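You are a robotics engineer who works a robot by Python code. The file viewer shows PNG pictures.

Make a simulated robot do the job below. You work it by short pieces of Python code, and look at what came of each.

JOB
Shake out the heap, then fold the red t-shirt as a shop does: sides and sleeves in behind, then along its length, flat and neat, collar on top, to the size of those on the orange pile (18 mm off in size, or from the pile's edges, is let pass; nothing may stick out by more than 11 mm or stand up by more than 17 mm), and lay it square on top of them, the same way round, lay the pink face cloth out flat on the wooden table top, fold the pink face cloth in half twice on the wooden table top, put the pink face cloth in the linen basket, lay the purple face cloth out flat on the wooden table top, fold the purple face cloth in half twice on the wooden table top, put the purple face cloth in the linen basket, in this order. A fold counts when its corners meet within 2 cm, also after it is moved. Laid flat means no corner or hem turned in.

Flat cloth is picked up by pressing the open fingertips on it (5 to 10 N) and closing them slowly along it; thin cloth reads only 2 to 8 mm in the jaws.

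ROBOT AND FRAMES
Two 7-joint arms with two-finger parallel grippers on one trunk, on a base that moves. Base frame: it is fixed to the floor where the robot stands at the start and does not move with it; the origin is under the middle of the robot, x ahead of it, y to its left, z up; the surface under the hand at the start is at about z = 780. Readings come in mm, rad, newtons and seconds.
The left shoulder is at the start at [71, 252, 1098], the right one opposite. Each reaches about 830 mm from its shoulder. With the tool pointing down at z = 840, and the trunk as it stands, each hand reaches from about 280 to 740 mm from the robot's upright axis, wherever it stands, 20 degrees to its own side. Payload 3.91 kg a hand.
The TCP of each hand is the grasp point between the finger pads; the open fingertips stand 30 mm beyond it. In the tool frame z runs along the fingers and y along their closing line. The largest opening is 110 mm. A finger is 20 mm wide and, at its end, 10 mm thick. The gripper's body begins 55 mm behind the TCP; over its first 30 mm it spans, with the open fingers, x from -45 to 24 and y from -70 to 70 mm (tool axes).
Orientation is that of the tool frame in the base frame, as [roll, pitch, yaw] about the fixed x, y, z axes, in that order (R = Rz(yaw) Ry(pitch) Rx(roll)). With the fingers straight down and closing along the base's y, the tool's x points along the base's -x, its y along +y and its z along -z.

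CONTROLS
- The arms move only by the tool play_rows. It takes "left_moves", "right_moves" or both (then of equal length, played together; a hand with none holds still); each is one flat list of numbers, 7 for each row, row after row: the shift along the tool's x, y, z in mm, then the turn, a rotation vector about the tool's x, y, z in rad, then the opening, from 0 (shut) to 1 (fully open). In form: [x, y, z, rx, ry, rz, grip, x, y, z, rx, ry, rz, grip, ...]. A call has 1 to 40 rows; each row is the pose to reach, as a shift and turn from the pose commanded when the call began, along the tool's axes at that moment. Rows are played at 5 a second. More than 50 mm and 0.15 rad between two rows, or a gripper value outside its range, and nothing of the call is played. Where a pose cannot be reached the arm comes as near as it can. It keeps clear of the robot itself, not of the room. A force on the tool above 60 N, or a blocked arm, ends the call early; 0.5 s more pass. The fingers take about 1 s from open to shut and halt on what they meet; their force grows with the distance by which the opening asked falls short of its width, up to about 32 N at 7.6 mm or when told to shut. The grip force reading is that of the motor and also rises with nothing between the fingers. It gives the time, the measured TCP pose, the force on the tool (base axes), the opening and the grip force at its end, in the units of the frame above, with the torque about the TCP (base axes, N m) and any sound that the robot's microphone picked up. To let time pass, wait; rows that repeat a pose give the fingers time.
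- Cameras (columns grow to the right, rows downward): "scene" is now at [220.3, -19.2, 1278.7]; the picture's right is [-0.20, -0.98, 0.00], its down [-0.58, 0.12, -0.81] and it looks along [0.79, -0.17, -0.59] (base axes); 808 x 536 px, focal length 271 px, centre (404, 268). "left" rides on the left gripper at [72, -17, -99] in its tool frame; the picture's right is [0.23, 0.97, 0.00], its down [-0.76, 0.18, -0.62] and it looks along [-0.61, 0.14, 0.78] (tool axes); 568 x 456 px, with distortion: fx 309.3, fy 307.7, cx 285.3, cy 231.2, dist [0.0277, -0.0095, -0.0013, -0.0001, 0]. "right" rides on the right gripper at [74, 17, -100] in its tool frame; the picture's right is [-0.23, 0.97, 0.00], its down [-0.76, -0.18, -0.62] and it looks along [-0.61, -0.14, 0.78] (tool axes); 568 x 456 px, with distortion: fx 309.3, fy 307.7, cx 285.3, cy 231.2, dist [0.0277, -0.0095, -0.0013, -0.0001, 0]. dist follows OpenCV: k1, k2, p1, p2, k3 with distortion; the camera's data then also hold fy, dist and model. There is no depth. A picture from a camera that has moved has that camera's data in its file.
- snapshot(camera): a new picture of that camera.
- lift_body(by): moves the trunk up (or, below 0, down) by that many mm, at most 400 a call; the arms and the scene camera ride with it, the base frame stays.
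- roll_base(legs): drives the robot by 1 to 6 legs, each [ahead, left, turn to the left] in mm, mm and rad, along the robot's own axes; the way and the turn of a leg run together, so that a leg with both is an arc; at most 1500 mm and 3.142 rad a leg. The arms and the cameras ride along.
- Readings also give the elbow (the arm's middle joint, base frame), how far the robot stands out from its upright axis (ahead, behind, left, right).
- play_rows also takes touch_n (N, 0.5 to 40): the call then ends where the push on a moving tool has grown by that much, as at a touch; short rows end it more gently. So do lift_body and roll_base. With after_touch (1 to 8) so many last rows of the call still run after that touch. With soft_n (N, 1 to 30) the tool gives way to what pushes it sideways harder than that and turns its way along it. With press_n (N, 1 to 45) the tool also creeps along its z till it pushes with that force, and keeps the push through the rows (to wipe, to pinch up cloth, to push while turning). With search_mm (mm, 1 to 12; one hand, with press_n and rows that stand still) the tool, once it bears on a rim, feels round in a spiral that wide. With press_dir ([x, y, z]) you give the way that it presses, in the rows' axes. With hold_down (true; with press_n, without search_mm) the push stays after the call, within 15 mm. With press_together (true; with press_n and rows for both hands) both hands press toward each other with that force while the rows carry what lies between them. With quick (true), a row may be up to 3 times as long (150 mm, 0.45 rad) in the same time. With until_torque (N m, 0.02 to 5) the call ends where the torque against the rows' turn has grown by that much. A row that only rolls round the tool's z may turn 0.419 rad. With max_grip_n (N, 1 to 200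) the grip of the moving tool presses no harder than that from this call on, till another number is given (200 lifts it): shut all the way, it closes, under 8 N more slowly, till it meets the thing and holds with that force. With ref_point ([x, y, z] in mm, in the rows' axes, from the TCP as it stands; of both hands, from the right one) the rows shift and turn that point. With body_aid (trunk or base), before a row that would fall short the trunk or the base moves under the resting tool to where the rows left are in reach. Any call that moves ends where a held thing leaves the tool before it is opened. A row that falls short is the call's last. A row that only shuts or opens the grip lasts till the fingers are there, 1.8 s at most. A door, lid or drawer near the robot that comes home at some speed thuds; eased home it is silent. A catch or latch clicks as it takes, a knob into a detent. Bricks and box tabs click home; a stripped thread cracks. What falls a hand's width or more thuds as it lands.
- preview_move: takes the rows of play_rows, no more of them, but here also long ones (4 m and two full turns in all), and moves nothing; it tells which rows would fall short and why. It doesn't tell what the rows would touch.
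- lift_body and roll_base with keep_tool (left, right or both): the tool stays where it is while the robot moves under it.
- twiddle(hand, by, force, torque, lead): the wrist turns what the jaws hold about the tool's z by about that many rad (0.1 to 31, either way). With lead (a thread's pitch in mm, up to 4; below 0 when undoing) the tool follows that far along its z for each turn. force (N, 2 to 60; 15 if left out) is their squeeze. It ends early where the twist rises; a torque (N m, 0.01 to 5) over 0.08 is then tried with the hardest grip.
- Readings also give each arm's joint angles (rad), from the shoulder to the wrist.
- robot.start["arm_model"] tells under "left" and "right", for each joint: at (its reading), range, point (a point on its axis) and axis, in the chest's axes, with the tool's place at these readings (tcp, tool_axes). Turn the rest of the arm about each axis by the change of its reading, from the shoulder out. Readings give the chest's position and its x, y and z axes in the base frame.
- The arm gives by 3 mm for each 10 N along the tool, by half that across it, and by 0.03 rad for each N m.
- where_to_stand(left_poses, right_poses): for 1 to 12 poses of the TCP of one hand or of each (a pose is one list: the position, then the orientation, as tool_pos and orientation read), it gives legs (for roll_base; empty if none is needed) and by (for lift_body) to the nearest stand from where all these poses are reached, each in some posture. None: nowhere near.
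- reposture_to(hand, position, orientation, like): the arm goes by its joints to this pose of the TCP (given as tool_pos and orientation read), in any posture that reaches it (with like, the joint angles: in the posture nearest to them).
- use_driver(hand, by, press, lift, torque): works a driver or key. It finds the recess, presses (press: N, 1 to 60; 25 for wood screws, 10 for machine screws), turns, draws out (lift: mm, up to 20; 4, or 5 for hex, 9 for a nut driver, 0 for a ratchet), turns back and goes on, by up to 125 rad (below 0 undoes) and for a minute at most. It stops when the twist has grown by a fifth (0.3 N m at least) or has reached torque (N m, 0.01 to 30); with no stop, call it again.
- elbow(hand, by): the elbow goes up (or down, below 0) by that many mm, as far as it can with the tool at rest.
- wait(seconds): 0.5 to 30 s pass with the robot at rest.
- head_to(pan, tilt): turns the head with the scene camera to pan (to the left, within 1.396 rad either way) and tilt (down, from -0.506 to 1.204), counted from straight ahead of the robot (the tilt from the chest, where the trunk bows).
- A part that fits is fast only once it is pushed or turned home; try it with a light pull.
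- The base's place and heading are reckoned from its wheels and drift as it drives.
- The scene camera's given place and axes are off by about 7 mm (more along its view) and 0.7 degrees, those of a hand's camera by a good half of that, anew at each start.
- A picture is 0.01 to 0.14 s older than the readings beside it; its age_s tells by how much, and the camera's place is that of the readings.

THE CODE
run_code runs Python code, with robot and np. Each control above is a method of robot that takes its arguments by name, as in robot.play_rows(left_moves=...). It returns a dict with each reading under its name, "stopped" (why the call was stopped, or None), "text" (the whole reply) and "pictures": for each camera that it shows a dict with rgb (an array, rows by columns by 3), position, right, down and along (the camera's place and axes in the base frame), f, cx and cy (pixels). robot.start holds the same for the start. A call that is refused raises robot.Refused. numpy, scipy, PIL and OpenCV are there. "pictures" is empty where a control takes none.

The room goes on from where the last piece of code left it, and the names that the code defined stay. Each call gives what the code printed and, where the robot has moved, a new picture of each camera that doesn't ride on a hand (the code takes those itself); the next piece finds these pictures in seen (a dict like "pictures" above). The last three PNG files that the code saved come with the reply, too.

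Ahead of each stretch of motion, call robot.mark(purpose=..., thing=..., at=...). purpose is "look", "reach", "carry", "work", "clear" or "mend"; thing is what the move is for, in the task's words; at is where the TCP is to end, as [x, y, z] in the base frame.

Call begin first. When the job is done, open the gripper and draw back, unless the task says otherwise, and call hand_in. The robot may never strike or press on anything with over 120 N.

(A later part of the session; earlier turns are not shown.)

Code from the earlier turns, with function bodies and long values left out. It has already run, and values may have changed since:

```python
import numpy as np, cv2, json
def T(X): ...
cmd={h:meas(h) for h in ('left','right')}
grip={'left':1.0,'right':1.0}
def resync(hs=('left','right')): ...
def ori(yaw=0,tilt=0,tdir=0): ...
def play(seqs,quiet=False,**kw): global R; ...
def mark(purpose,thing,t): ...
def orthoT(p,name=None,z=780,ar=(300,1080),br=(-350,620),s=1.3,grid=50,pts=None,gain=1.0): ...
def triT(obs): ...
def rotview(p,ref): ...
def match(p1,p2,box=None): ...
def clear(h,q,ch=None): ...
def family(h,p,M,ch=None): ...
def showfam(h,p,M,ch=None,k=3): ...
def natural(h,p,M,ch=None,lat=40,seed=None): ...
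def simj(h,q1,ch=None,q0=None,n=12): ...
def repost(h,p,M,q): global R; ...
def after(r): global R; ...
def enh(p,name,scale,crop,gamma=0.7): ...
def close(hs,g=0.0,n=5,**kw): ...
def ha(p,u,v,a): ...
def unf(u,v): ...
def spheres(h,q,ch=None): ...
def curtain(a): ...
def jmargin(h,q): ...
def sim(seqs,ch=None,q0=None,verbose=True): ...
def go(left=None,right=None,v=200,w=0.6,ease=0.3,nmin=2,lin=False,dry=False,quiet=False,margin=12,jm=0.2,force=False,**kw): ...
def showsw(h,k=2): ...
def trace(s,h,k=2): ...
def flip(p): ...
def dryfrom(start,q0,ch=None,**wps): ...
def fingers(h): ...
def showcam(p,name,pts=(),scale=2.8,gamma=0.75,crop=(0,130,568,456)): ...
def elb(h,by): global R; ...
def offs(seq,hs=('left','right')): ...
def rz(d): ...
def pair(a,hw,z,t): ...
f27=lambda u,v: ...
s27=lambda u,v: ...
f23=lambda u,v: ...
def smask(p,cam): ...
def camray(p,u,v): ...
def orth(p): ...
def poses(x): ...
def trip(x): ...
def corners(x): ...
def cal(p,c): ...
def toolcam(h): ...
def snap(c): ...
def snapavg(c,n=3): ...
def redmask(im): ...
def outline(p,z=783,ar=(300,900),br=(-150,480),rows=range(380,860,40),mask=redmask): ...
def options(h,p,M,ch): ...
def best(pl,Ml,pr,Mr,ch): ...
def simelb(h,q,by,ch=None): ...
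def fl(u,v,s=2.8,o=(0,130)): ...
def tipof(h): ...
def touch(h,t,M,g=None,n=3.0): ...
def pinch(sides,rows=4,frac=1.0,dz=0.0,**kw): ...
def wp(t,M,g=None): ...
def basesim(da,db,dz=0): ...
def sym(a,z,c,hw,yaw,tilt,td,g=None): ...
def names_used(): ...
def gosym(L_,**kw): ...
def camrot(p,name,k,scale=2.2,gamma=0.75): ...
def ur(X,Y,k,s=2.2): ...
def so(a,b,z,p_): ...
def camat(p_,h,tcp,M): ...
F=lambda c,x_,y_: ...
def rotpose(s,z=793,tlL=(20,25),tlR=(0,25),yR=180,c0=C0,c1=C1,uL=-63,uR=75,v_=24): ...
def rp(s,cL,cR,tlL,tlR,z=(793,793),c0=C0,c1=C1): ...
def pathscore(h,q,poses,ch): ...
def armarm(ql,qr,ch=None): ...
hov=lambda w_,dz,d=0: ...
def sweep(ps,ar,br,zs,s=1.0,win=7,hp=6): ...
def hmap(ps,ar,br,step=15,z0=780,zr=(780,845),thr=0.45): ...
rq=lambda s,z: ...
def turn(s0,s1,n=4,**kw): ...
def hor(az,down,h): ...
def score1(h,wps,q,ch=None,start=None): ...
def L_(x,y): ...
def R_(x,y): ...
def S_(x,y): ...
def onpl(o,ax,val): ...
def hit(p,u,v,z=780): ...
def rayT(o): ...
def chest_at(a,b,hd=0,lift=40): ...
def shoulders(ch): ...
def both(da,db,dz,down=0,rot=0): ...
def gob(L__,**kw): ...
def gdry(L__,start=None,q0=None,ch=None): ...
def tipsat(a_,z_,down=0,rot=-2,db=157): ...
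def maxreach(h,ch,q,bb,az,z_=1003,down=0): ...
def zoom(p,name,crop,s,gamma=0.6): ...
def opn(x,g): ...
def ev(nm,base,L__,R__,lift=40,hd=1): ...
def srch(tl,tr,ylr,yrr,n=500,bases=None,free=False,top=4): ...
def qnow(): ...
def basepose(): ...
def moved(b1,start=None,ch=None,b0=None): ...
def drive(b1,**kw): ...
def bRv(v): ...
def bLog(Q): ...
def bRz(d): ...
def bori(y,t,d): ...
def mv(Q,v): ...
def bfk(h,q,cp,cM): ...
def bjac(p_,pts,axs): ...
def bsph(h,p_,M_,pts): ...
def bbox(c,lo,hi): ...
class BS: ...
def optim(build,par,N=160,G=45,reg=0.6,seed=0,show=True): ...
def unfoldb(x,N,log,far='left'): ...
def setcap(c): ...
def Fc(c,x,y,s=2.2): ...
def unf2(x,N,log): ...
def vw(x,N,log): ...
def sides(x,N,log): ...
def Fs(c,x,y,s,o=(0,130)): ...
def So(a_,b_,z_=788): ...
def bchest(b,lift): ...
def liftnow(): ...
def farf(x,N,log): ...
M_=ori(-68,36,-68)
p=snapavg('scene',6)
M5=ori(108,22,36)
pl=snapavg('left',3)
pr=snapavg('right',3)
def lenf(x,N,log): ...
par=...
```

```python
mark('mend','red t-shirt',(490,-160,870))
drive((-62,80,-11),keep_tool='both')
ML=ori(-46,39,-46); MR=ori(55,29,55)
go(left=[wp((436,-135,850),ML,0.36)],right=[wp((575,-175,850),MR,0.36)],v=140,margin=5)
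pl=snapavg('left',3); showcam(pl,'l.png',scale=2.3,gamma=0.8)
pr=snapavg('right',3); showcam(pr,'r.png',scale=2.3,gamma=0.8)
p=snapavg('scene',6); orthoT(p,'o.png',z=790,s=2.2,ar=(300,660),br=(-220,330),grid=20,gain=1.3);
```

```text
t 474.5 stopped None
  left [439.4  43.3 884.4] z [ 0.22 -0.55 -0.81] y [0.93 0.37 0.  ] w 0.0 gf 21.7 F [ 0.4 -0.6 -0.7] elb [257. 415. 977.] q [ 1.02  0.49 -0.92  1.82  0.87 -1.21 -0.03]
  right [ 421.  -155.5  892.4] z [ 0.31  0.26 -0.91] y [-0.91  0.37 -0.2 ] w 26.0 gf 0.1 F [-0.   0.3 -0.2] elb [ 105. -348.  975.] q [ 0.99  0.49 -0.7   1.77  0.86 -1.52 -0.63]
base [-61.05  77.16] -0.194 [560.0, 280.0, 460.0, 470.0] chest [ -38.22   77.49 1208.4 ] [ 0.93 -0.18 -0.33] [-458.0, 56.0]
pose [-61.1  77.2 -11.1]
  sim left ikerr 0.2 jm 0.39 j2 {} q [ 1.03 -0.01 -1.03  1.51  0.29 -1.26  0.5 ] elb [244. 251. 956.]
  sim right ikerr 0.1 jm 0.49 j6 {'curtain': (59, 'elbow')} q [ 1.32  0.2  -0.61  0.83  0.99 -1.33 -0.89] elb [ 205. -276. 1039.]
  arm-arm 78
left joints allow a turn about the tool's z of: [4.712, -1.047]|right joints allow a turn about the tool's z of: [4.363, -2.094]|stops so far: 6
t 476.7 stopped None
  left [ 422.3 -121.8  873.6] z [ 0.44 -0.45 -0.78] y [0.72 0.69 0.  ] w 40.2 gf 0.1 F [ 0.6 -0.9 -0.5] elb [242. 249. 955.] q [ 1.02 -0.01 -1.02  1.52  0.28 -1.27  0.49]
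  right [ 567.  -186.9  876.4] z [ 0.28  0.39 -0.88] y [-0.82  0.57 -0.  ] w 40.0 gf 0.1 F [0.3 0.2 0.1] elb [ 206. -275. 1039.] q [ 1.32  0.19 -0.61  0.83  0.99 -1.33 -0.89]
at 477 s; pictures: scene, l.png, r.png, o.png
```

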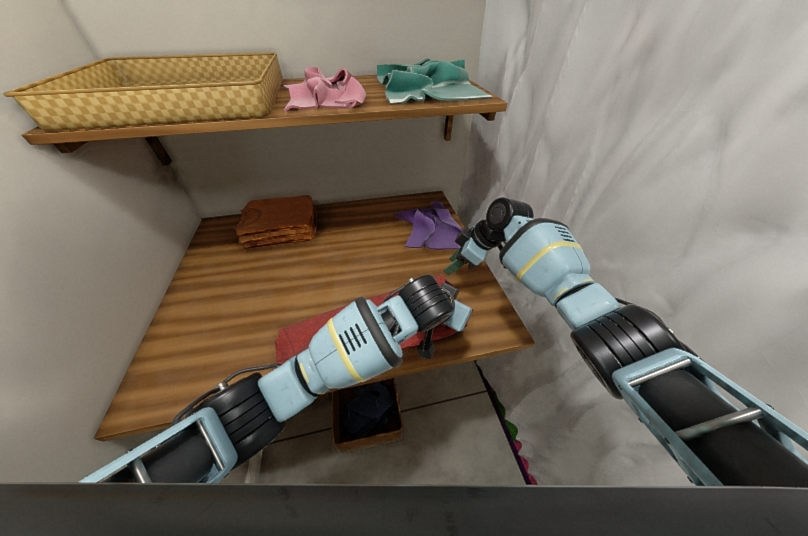

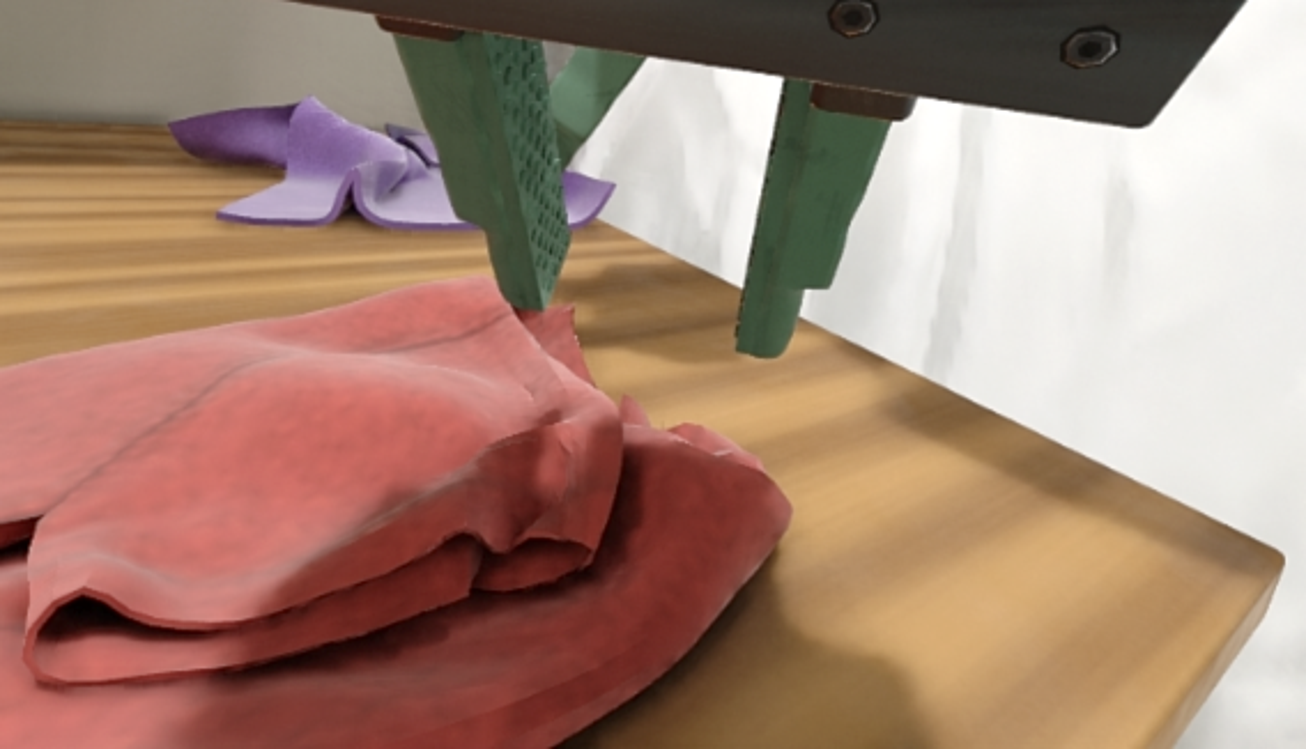

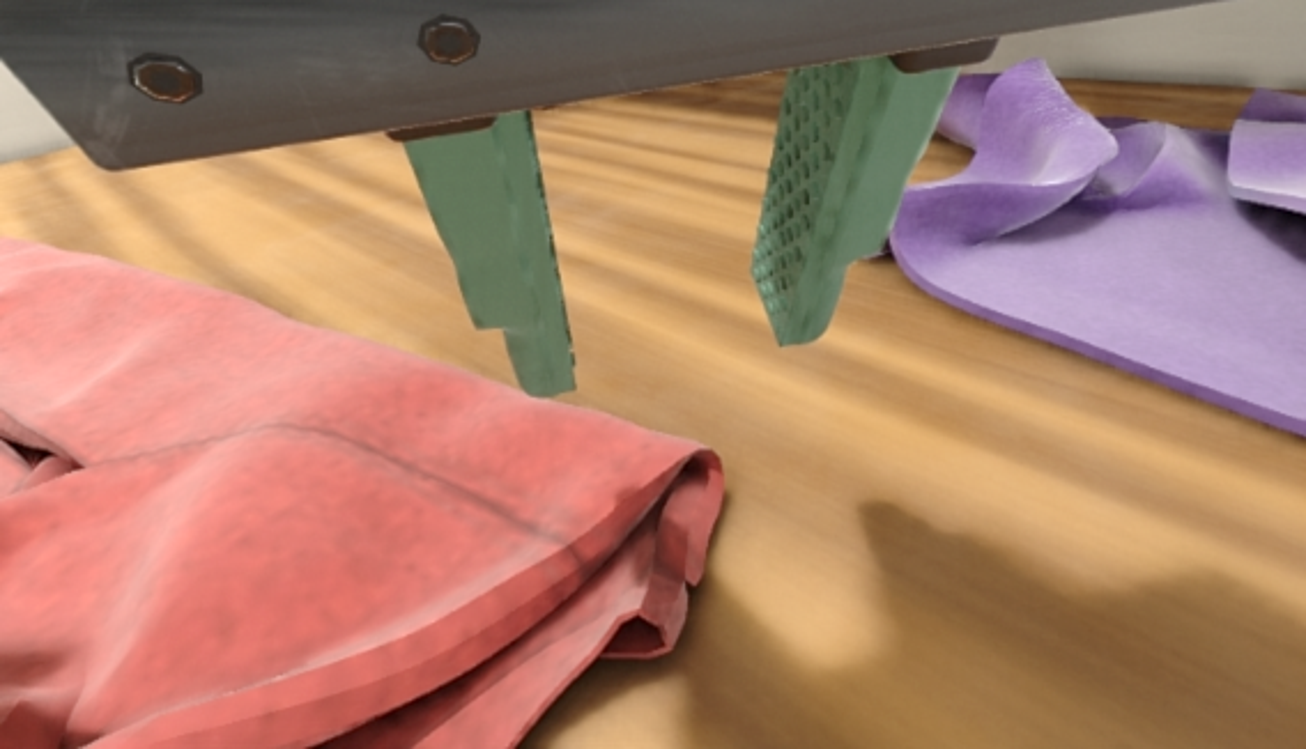

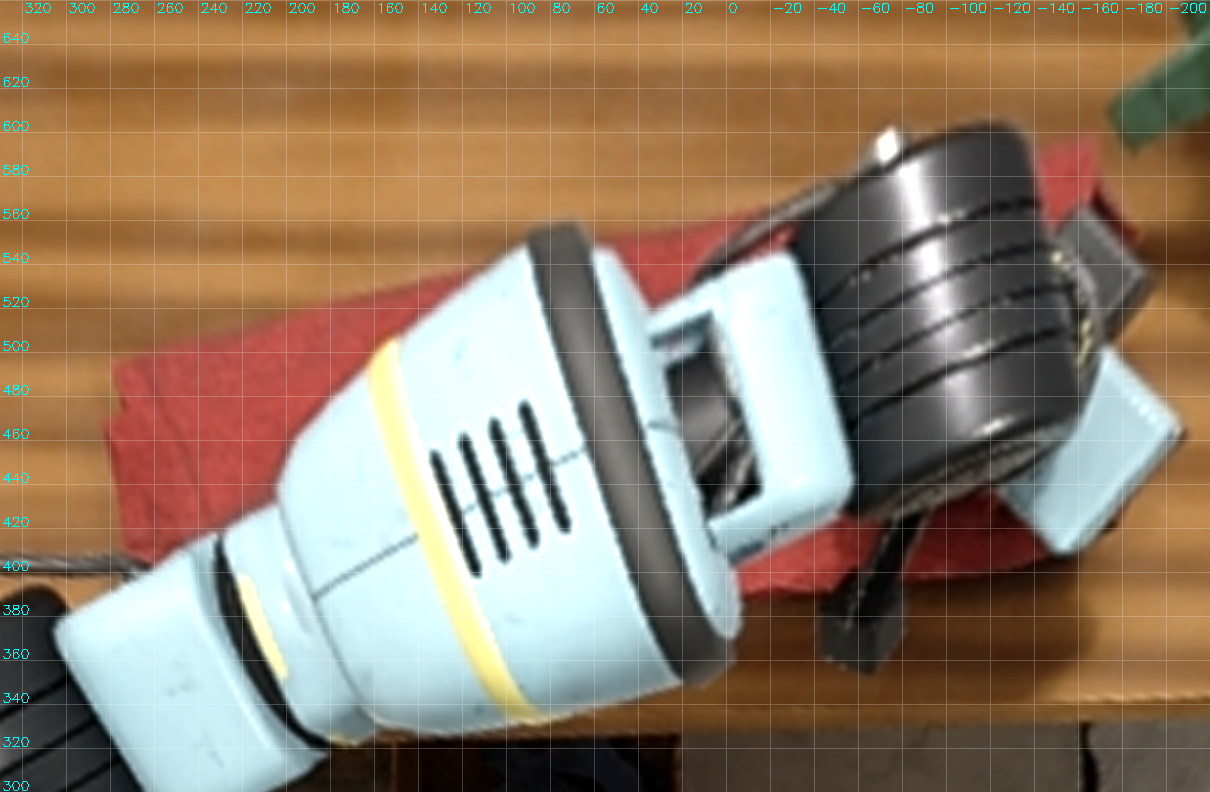

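```python
for nm,(x,y) in dict(corner=(790,512),ridge1=(760,470),ridge2=(690,445),collar=(690,425),side=(720,620),side2=(620,705),sleevetip=(590,545),sleevelow=(30,660)).items(): print('L',nm,[onpl(Fs(pl,x,y,2.3),2,z_)[:2] for z_ in (783,792,801)])
for nm,(x,y) in dict(cornertop=(712,452),cornerlow=(697,585),tip=(660,652),ridge=(590,560),side=(560,398)).items(): print('R',nm,[onpl(Fs(pr,x,y,2.3),2,z_)[:2] for z_ in (783,792,801)])
print(triT([Fs(pr,712,450,2.3),Fs(pl,493,279,2.3)]),triT([Fs(pr,665,650,2.3),Fs(pl,573,310,2.3)]))
```

```text
L corner [array([ 430.2, -195.3]), array([ 422.1, -184.2]), array([ 414. , -173.1])]
L ridge1 [array([ 449.1, -202. ]), array([ 439.6, -190.4]), array([ 430.2, -178.8])]
L ridge2 [array([ 469.1, -189.9]), array([ 458.2, -179.2]), array([ 447.3, -168.5])]
L collar [array([ 478.9, -197.9]), array([ 467.3, -186.6]), array([ 455.6, -175.3])]
L side [array([ 409.9, -150.4]), array([ 403.3, -142.6]), array([ 396.7, -134.8])]
L side2 [array([ 403.3, -118.8]), array([ 397.2, -113.3]), array([ 391.1, -107.8])]
L sleevetip [array([ 443.5, -136.4]), array([ 434.4, -129.6]), array([ 425.4, -122.8])]
L sleevelow [array([463. , -29.8]), array([452.6, -30.8]), array([442.1, -31.8])]
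R cornertop [array([ 606.7, -156.5]), array([ 599.2, -163.3]), array([ 591.8, -170.1])]
R cornerlow [array([ 570.8, -180.9]), array([ 565.6, -186.2]), array([ 560.4, -191.5])]
R tip [array([ 553.6, -185.1]), array([ 549.5, -190.1]), array([ 545.4, -195.2])]
R ridge [array([ 559.9, -156. ]), array([ 555.4, -162.9]), array([ 550.9, -169.7])]
R side [array([ 596.5, -100.5]), array([ 589.7, -110.8]), array([ 582.9, -121.2])]
(array([ 590. , -171.8,  800.5]), [2.5, 2.5]) (array([ 549.7, -191.9,  796.5]), [1.4, 1.4])
at 477 s; pictures: none, as the robot has not moved
```

```python
mark('mend','red t-shirt',(495,-165,812))
MR=ori(49,30,49)
go(left=[wp((429,-172,835),ML,0.37),wp((428,-178,808),ML,0.37)],right=[wp((584,-165,835),MR,0.37),wp((587,-163,806),MR,0.37)],v=70,margin=5,quiet=True)
touch('left',(428,-178,778),ML,n=4); touch('right',(587,-163,778),MR,n=4)
pinch({'left':1,'right':1},rows=5,quiet=True)
tl=tipof('left'); tr=tipof('right'); print(tl,tr)
go(left=[wp(tl+[-3,12,25],ML,0)],right=[wp(tr+[0,12,25],MR,0)],v=60,margin=5)
pl=snapavg('left',3); showcam(pl,'l.png',scale=2.3,gamma=0.8)
pr=snapavg('right',3); showcam(pr,'r.png',scale=2.3,gamma=0.8)
```

```text
left joints allow a turn about the tool's z of: [4.189, -0.698]|right joints allow a turn about the tool's z of: [4.014, -2.094]|stops so far: 6
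left joints allow a turn about the tool's z of: [4.014, -0.698]|stops so far: 6|stopped in row 7 (left hand): the force on the tool changed by as much as was asked; the commanded pose now lies on the row's line, as far along as the tool got
left touch at [ 428.16 -178.91  789.69] F [ 0.6 -1.6  1. ] True
right joints allow a turn about the tool's z of: [4.014, -2.094]|stops so far: 6|stopped in row 5 (right hand): the force on the tool changed by as much as was asked; the commanded pose now lies on the row's line, as far along as the tool got
right touch at [ 586.94 -162.88  793.32] F [ 0.3 -0.1  1.9] True
left joints allow a turn about the tool's z of: [4.189, -0.873]|right joints allow a turn about the tool's z of: [4.189, -2.269]|stops so far: 6
[ 441.72 -165.81  789.69] [ 572.71 -150.51  793.32]
  sim left ikerr 0.2 jm 0.3 j2 {'table': (45, 'cam')} q [ 1.02 -0.06 -1.06  1.36  0.25 -1.15  0.5 ] elb [235. 233. 954.]
  sim right ikerr 0.2 jm 0.55 j2 {'table': (69, 'cam')} q [ 1.23  0.15 -0.62  0.9   0.9  -1.24 -0.73] elb [ 194. -259. 1013.]
  arm-arm 43
left joints allow a turn about the tool's z of: [4.363, -0.873]|right joints allow a turn about the tool's z of: [4.189, -2.269]|stops so far: 6
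t 484.7 stopped None
  left [ 426.3 -139.2  838.8] z [ 0.44 -0.45 -0.78] y [0.72 0.69 0.  ] w 4.8 gf 6.7 F [ 0.3 -1.3 -0.5] elb [235. 234. 953.] q [ 1.02 -0.06 -1.05  1.37  0.25 -1.15  0.5 ]
  right [ 563.2 -150.   843.3] z [ 0.33  0.38 -0.87] y [-0.75  0.66  0.  ] w 2.5 gf 31.6 F [ 0.3  0.4 -0.1] elb [ 195. -259. 1013.] q [ 1.23  0.15 -0.62  0.89  0.9  -1.24 -0.73]
at 485 s; pictures: scene, l.png, r.png
```

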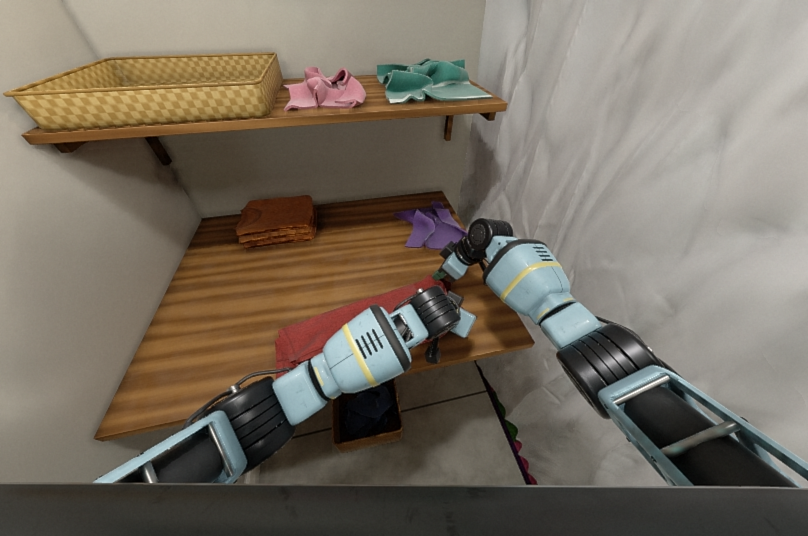

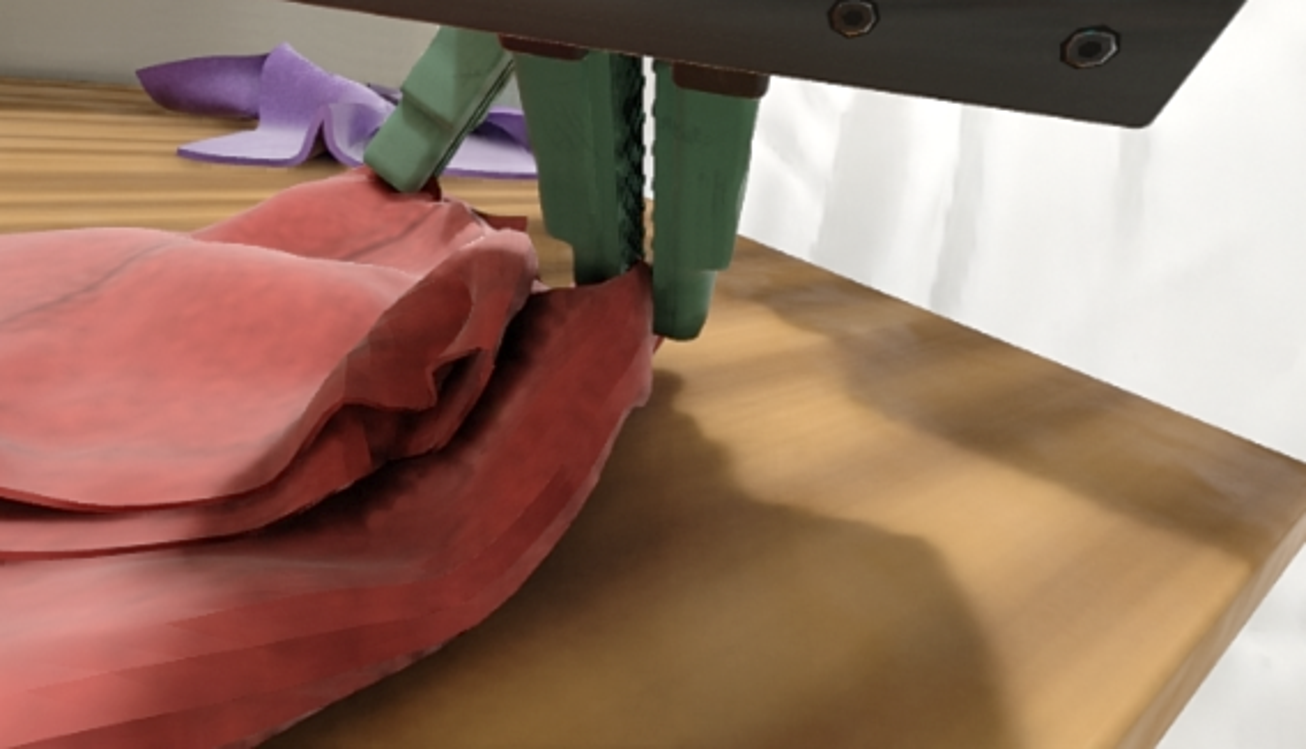

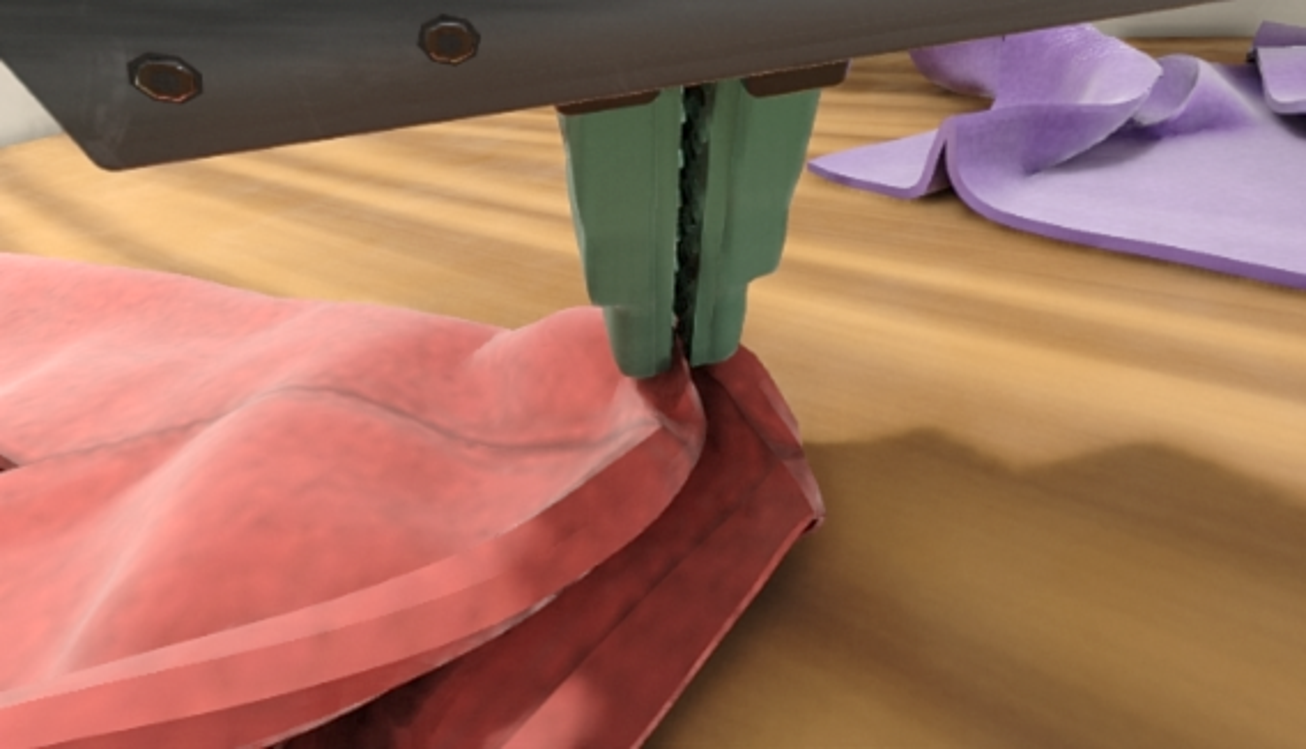

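```python
mark('mend','red t-shirt',(575,-185,850))
MR=ori(36,30,52)
go(left=[wp(tl+[-1,2,12],ML,0)],right=[wp(tr+[0,0,9],cmd['right'][1],0)],v=60,margin=5,quiet=True)
go(right=[wp(tr+[5,-5,10],cmd['right'][1],0.14),wp(tr+[8,-10,28],cmd['right'][1],0.3),wp((578,-178,832),MR,0.38)],v=50,margin=5,quiet=True)
pl=snapavg('left',3); showcam(pl,'l.png',scale=2.3,gamma=0.8)
pr=snapavg('right',3); showcam(pr,'r.png',scale=2.3,gamma=0.8)
```

```text
left joints allow a turn about the tool's z of: [4.363, -0.873]|right joints allow a turn about the tool's z of: [4.189, -2.269]|stops so far: 6
right joints allow a turn about the tool's z of: [3.84, -2.443]|stops so far: 6
at 488 s; pictures: scene, l.png, r.png
```

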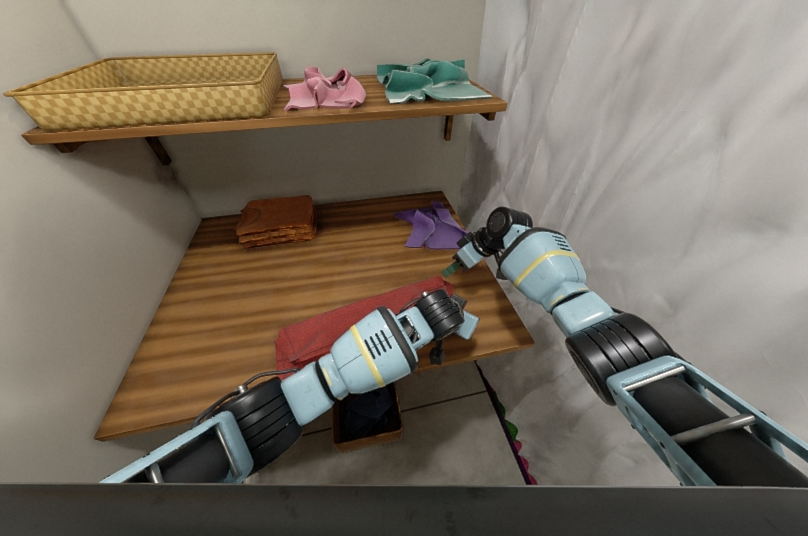

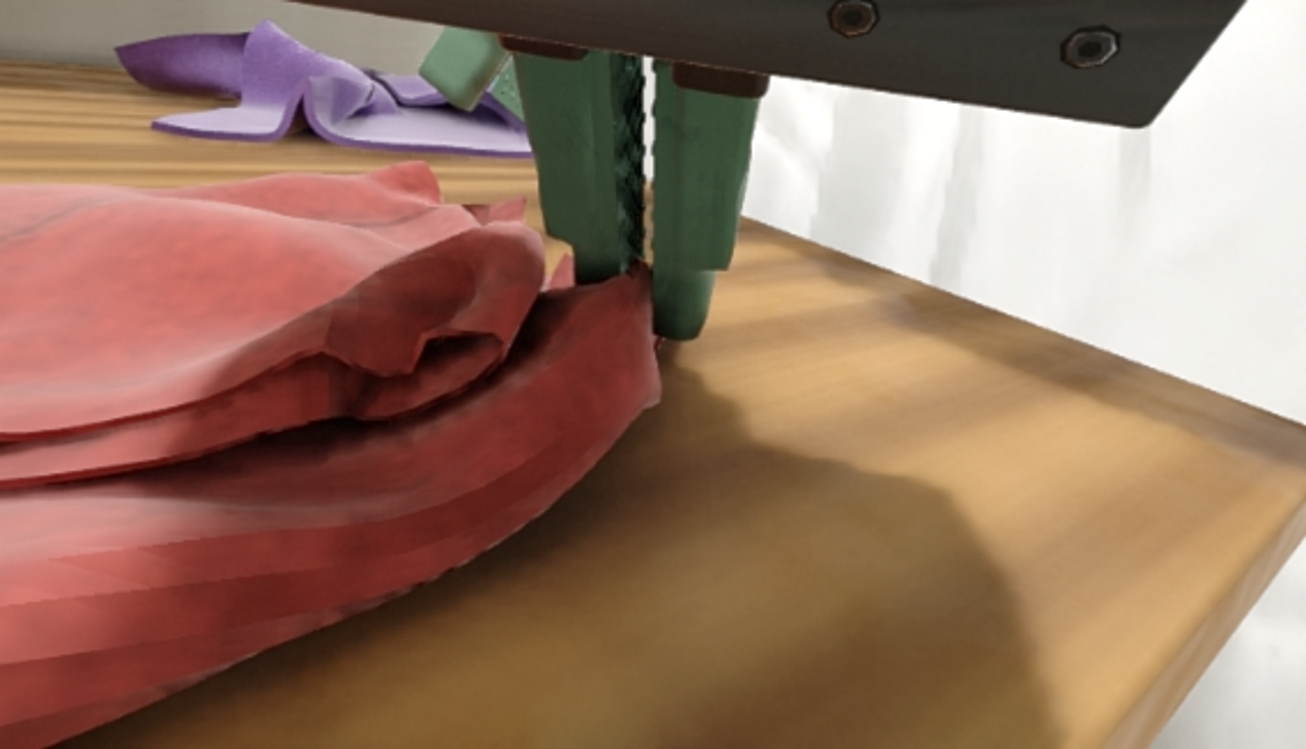

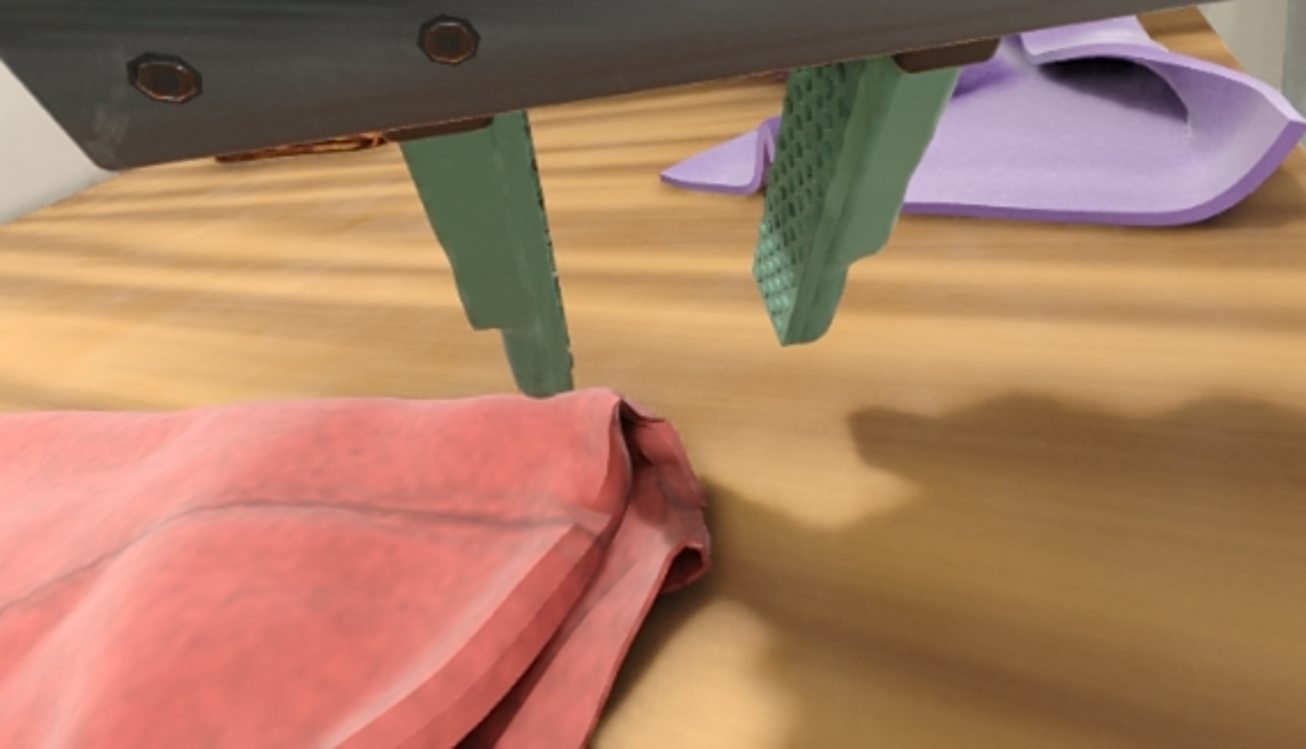

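```python
for nm,(x,y) in dict(cornertop=(615,392),c2=(668,423),low=(705,500),tip=(708,560),ridge=(605,520)).items(): print('R',nm,[onpl(Fs(pr,x,y,2.3),2,z_)[:2] for z_ in (783,792,801)])
print(triT([Fs(pr,612,389,2.3),Fs(pl,422,162,2.3)]),triT([Fs(pr,705,550,2.3),Fs(pl,524,199,2.3)]))
def pinch2(sides,rows=5,press=0.0,**kw):
    """the staying finger keeps its place exactly, also with a slanting closing line; press: mm lower over the stroke"""
    seqs={}
    for h,sg in sides.items():
        p_,M_=cmd[h]; w0=grip[h]*110; o=[]; ws=list(np.linspace(w0,14,rows)[1:])+[0,0]
        for w_ in ws: f_=(w0-max(w_,4))/2; o.append((p_+sg*M_[:,1]*f_-np.array([0,0,press*f_/(w0/2)]),M_,w_/110))
        seqs[h]=o
    return play(seqs,**kw)
print(MR[:,1])
```

```text
R cornertop [array([ 605.1, -136.8]), array([ 595.8, -144.7]), array([ 586.5, -152.7])]
R c2 [array([ 596.2, -158.3]), array([ 587.5, -164.7]), array([ 578.9, -171.2])]
R low [array([ 574.6, -177.9]), array([ 567.5, -182.9]), array([ 560.4, -187.9])]
R tip [array([ 560.2, -184.4]), array([ 554.1, -188.9]), array([ 548. , -193.5])]
R ridge [array([ 563.8, -156.8]), array([ 557.5, -163.3]), array([ 551.1, -169.8])]
(array([ 579. , -158.9,  807.2]), [1.7, 1.7]) (array([ 553. , -189.6,  797.4]), [0.8, 0.8])
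[-0.61  0.78  0.14]
at 488 s; pictures: none, as the robot has not moved
```

```python
mark('mend','red t-shirt',(560,-160,835))
go(right=[wp((582,-164,806),MR,0.38)],v=60,margin=5,quiet=True)
touch('right',(582,-164,778),MR,n=5)
pinch2({'right':1},rows=5,press=4,quiet=True)
tr=tipof('right'); print(tr)
go(left=[wp(tl+[-5,22,38],ML,0)],right=[wp(tr+[0,22,36],MR,0)],v=60,margin=5)
pl=snapavg('left',3); showcam(pl,'l.png',scale=2.3,gamma=0.8)
pr=snapavg('right',3); showcam(pr,'r.png',scale=2.3,gamma=0.8)
```

```text
right joints allow a turn about the tool's z of: [3.84, -2.269]|stops so far: 6
right joints allow a turn about the tool's z of: [3.84, -2.269]|stops so far: 6|stopped in row 5 (right hand): the force on the tool changed by as much as was asked; the commanded pose now lies on the row's line, as far along as the tool got
right touch at [ 582.03 -165.23  793.32] F [0.2 0.3 1.2] True
right joints allow a turn about the tool's z of: [3.84, -2.443]|stops so far: 6
[ 570.49 -150.49  792.31]
  sim left ikerr 0.1 jm 0.31 j2 {'table': (56, 'cam')} q [ 1.01 -0.03 -1.04  1.44  0.26 -1.2   0.5 ] elb [236. 242. 952.]
  sim right ikerr 0.2 jm 0.53 j2 {'table': (71, 'cam')} q [ 1.23  0.13 -0.58  0.92  0.88 -1.29 -0.49] elb [ 196. -252. 1013.]
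  arm-arm 39
left joints allow a turn about the tool's z of: [4.538, -1.047]|right joints allow a turn about the tool's z of: [3.84, -2.618]|stops so far: 6
t 493.4 stopped None
  left [ 424.5 -129.5  852. ] z [ 0.44 -0.45 -0.78] y [0.72 0.69 0.  ] w 4.8 gf 6.1 F [ 0.9 -1.3 -0.1] elb [236. 243. 952.] q [ 1.01 -0.03 -1.04  1.44  0.26 -1.2   0.49]
  right [ 561.3 -139.5  853.6] z [ 0.31  0.39 -0.87] y [-0.61  0.78  0.14] w 3.8 gf 12.2 F [0.5 0.1 0. ] elb [ 197. -251. 1013.] q [ 1.23  0.12 -0.58  0.91  0.87 -1.29 -0.5 ]
at 493 s; pictures: scene, l.png, r.png
```

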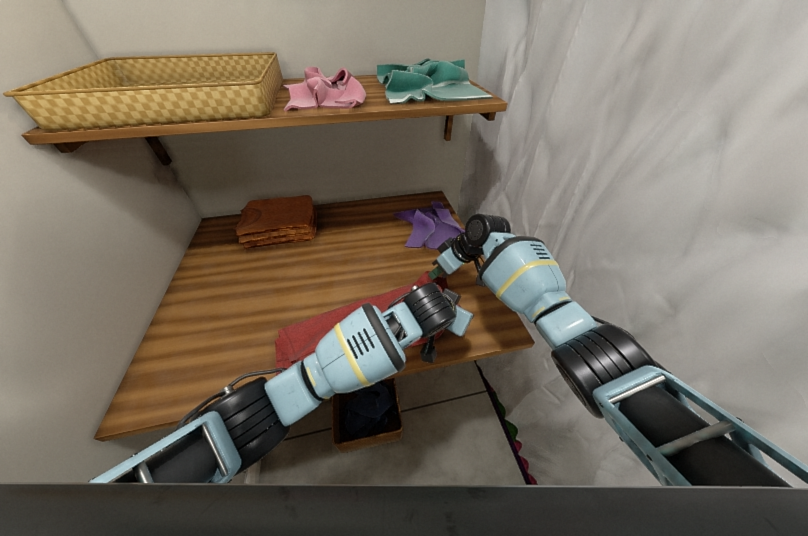

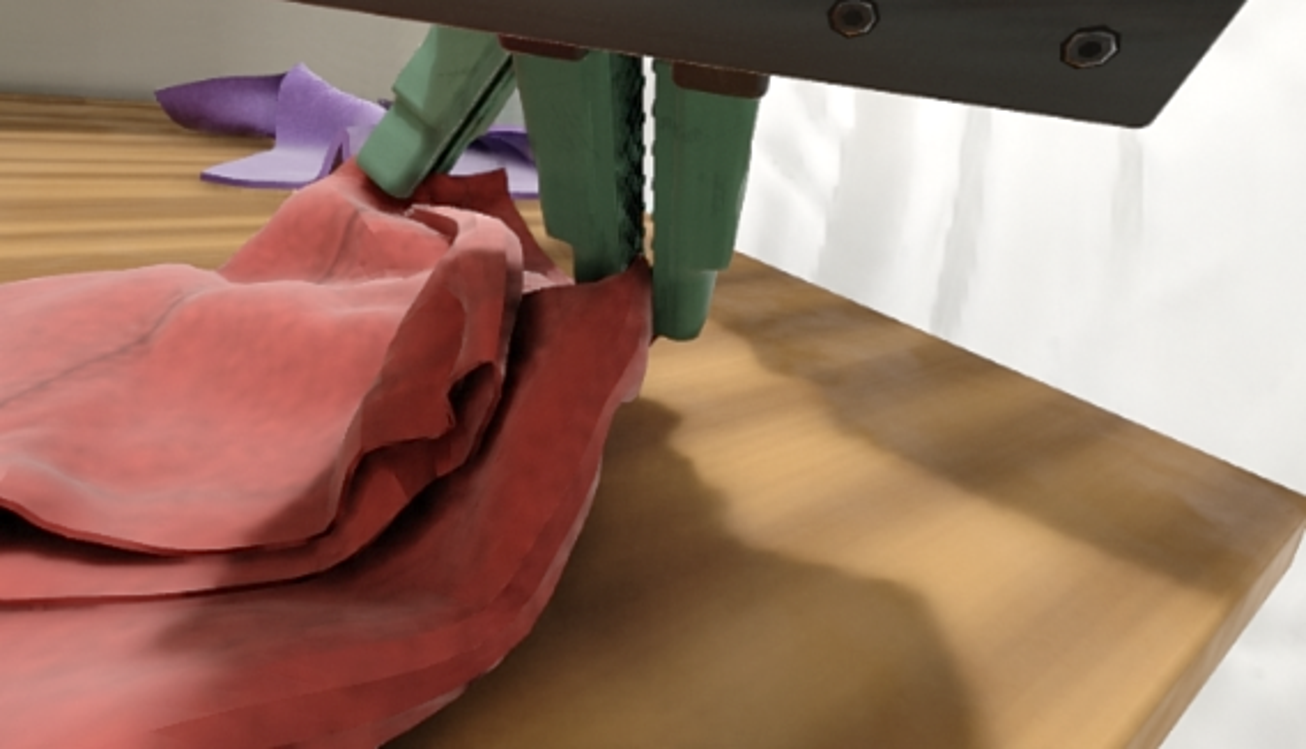

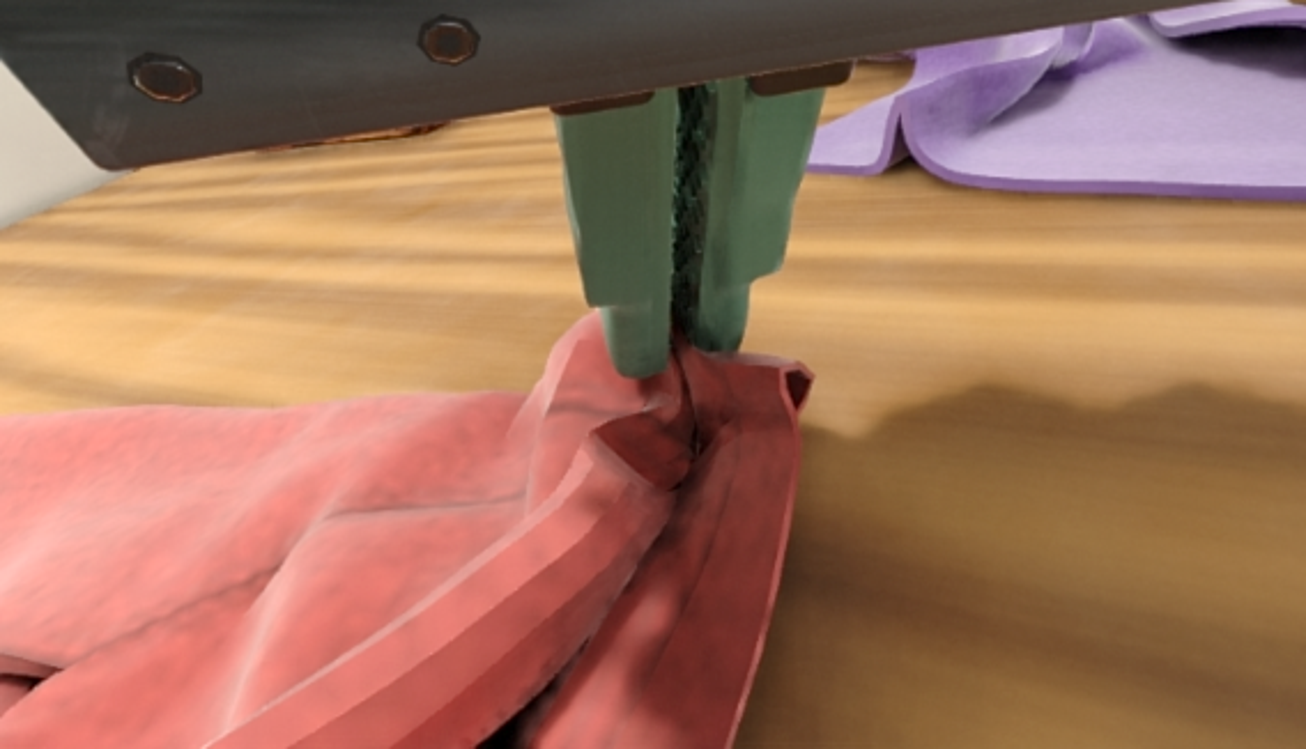

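```python
mark('mend','red t-shirt',(460,55,1000))
ML2=ori(-22,43,-45); MR2=ori(30,37,42)
go(left=[wp((425,-72,892),ori(-38,40,-46),0),wp((404,48,972),ML2,0)],right=[wp((554,-58,890),ori(34,32,48),0),wp((534,63,966),MR2,0)],v=100,margin=5)
drive((-50,117,14),keep_tool='both'); print(tipof('left'),tipof('right'))
pl=snapavg('left',3); showcam(pl,'l.png',scale=2,gamma=0.8)
pr=snapavg('right',3); showcam(pr,'r.png',scale=2,gamma=0.8)
p=snapavg('scene',4); zoom(p,'s.png',(330,240,620,440),4,0.7)
```

```text
sim left ikerr 0.1 jm 0.34 j4 {} q [ 0.85  0.33 -0.65  2.27  0.45 -1.66  0.78] elb [220. 376. 933.]
  sim right ikerr 0.1 jm 0.32 j2 {} q [ 1.21 -0.08 -0.69  1.4   0.6  -1.46  0.13] elb [ 204. -179. 1008.]
  arm-arm 38
left joints allow a turn about the tool's z of: [5.585, -1.571]|right joints allow a turn about the tool's z of: [1.222, -3.491]|stops so far: 6
t 496.6 stopped None
  left [389.6  62.8 995.3] z [ 0.48 -0.48 -0.74] y [ 0.45  0.85 -0.26] w 4.5 gf 5.8 F [ 0.3 -1.6 -0.9] elb [222. 374. 933.] q [ 0.85  0.32 -0.65  2.28  0.46 -1.68  0.77]
  right [521.1  51.4 989.1] z [ 0.45  0.4  -0.8 ] y [-0.53  0.84  0.13] w 3.8 gf 11.6 F [ 0.  -0.1 -0.2] elb [ 204. -178. 1007.] q [ 1.21 -0.09 -0.69  1.4   0.59 -1.46  0.13]
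t 501.1 stopped None
  left [390.7  65.5 995. ] z [ 0.49 -0.48 -0.73] y [ 0.44  0.86 -0.26] w 4.5 gf 6.4 F [ 0.9 -0.2 -0.9] elb [159. 371. 961.] q [ 1.03 -0.12 -0.97  1.84  0.45 -1.52  0.63]
  right [521.5  54.6 989.2] z [ 0.45  0.4  -0.8 ] y [-0.53  0.84  0.12] w 3.8 gf 11.7 F [-0.1  0.4 -0.4] elb [ 262. -196.  955.] q [ 0.88  0.44 -0.32  1.99  0.66 -1.65  0.3 ]
base [-51.72 116.52] 0.249 [560.0, 280.0, 310.0, 460.0] chest [ -27.44  128.02 1208.5 ] [ 0.91  0.23 -0.33] [-458.0, 56.0]
pose [-51.7 116.5  14.2]
[405.37  51.17 973.09] [534.85  66.73 965.21]
at 501 s; pictures: scene, l.png, r.png, s.png
```

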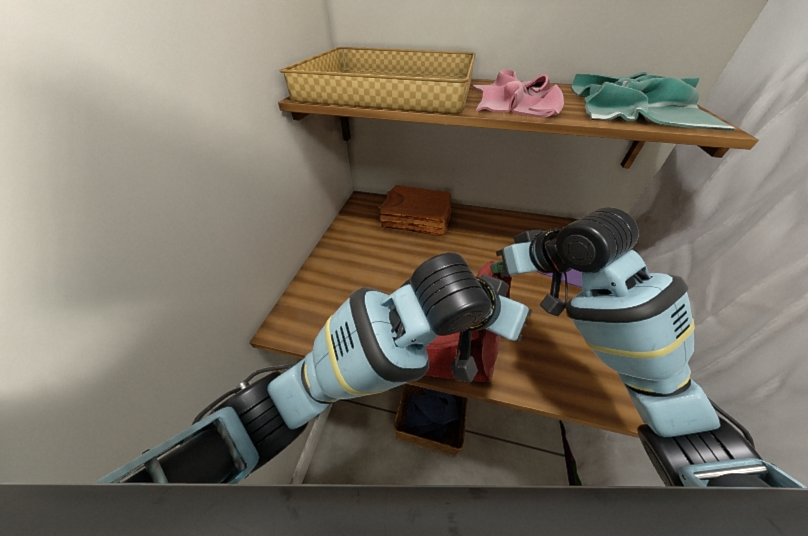

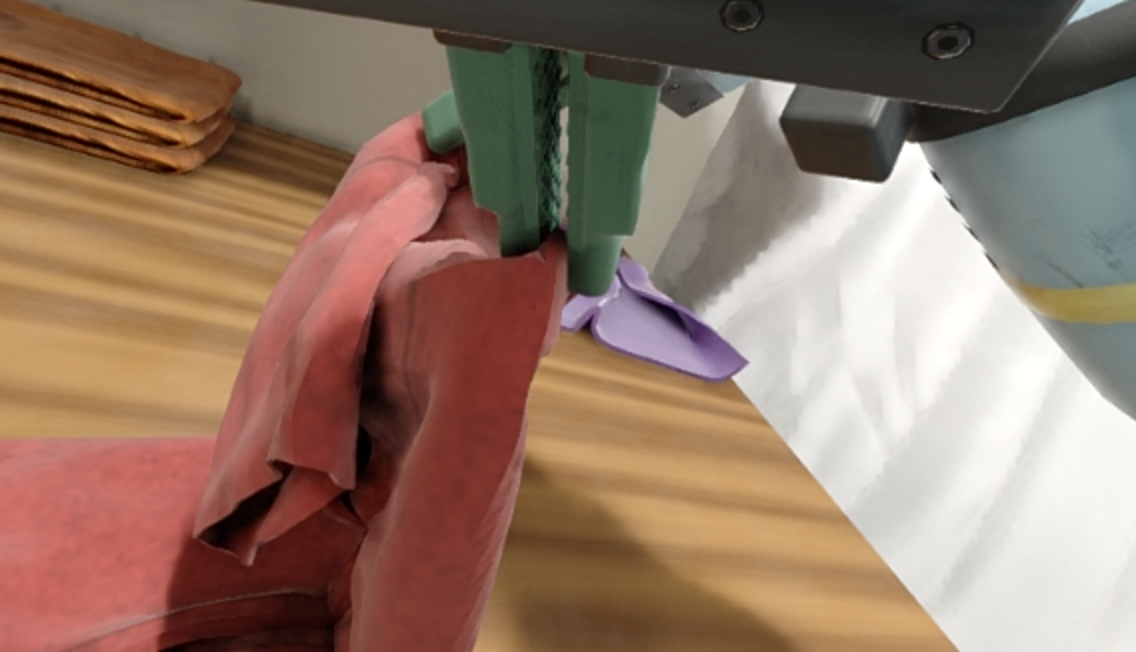

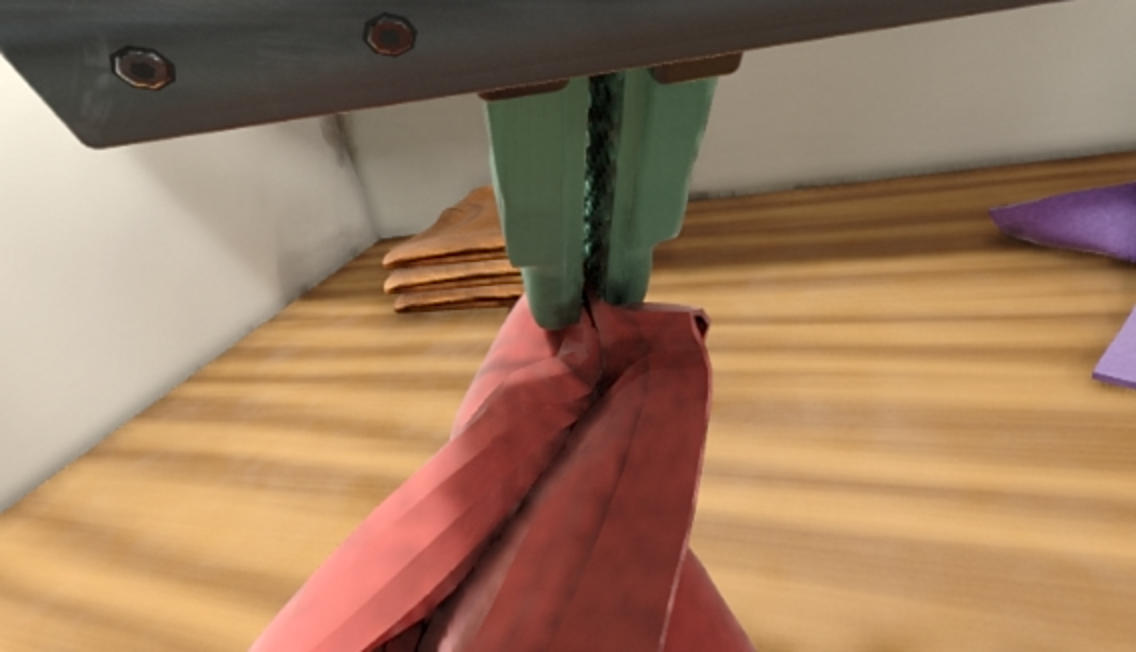

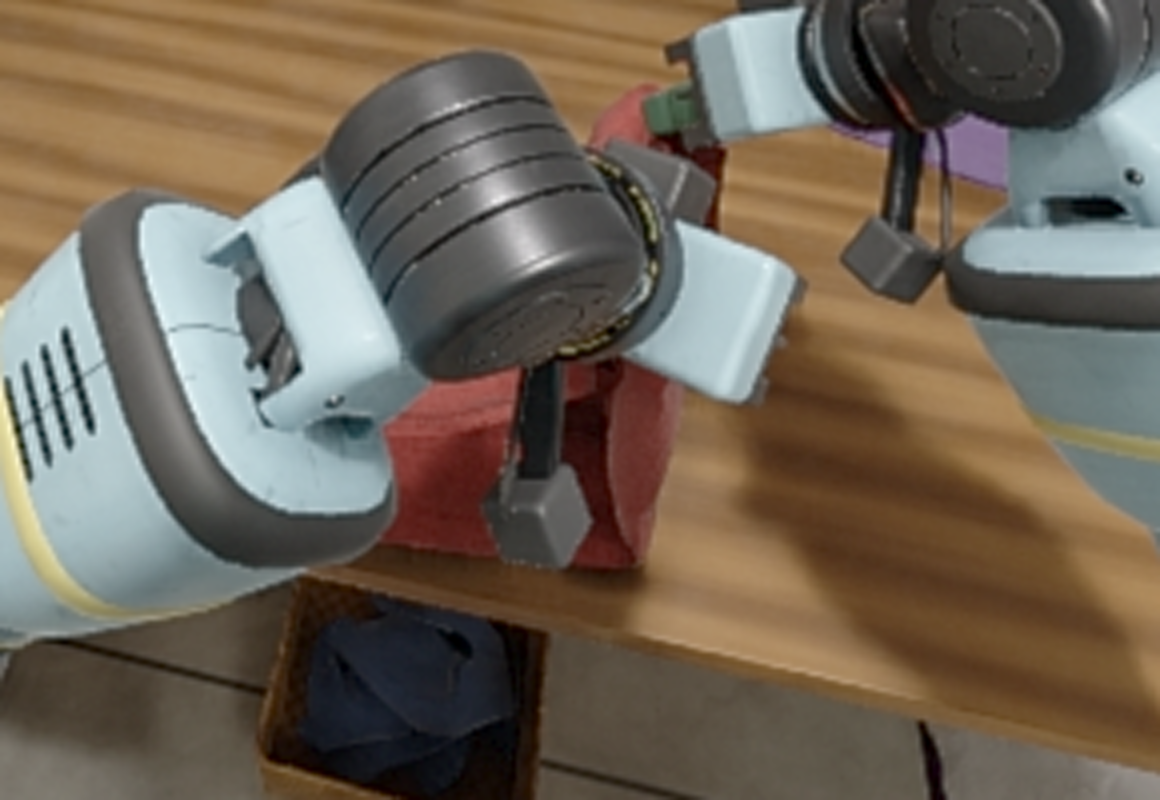

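```python
p=snapavg('scene',12); zoom(p,'s.png',(420,300,520,400),10,0.55)
showcam(pl,'l.png',scale=3.2,gamma=0.6,crop=(40,150,340,456))
for nm,(x,y) in dict(tip=(350,490),tip2=(275,465),low=(197,540),low2=(250,560)).items(): print(nm,[onpl(Fs(pl,x,y,2),0,a_) for a_ in (400,430,460,490)])
print(T(pl['position']))
```

```text
tip [array([400. ,  81.2, 902.1]), array([430. ,  73.2, 872.8]), array([460. ,  65.2, 843.6]), array([490. ,  57.3, 814.3])]
tip2 [array([400. , 100.5, 907.1]), array([430. ,  97. , 878.9]), array([460. ,  93.5, 850.8]), array([490. ,  90.1, 822.6])]
low [array([400. , 111.2, 882.6]), array([430. , 110.2, 848.8]), array([460. , 109.2, 814.9]), array([490. , 108.3, 781.1])]
low2 [array([400. ,  97.9, 877.4]), array([430. ,  93.8, 842.4]), array([460. ,  89.8, 807.3]), array([490. ,  85.7, 772.3])]
[ 271.18  115.33 1027.93]
at 501 s; pictures: s.png, l.png
```

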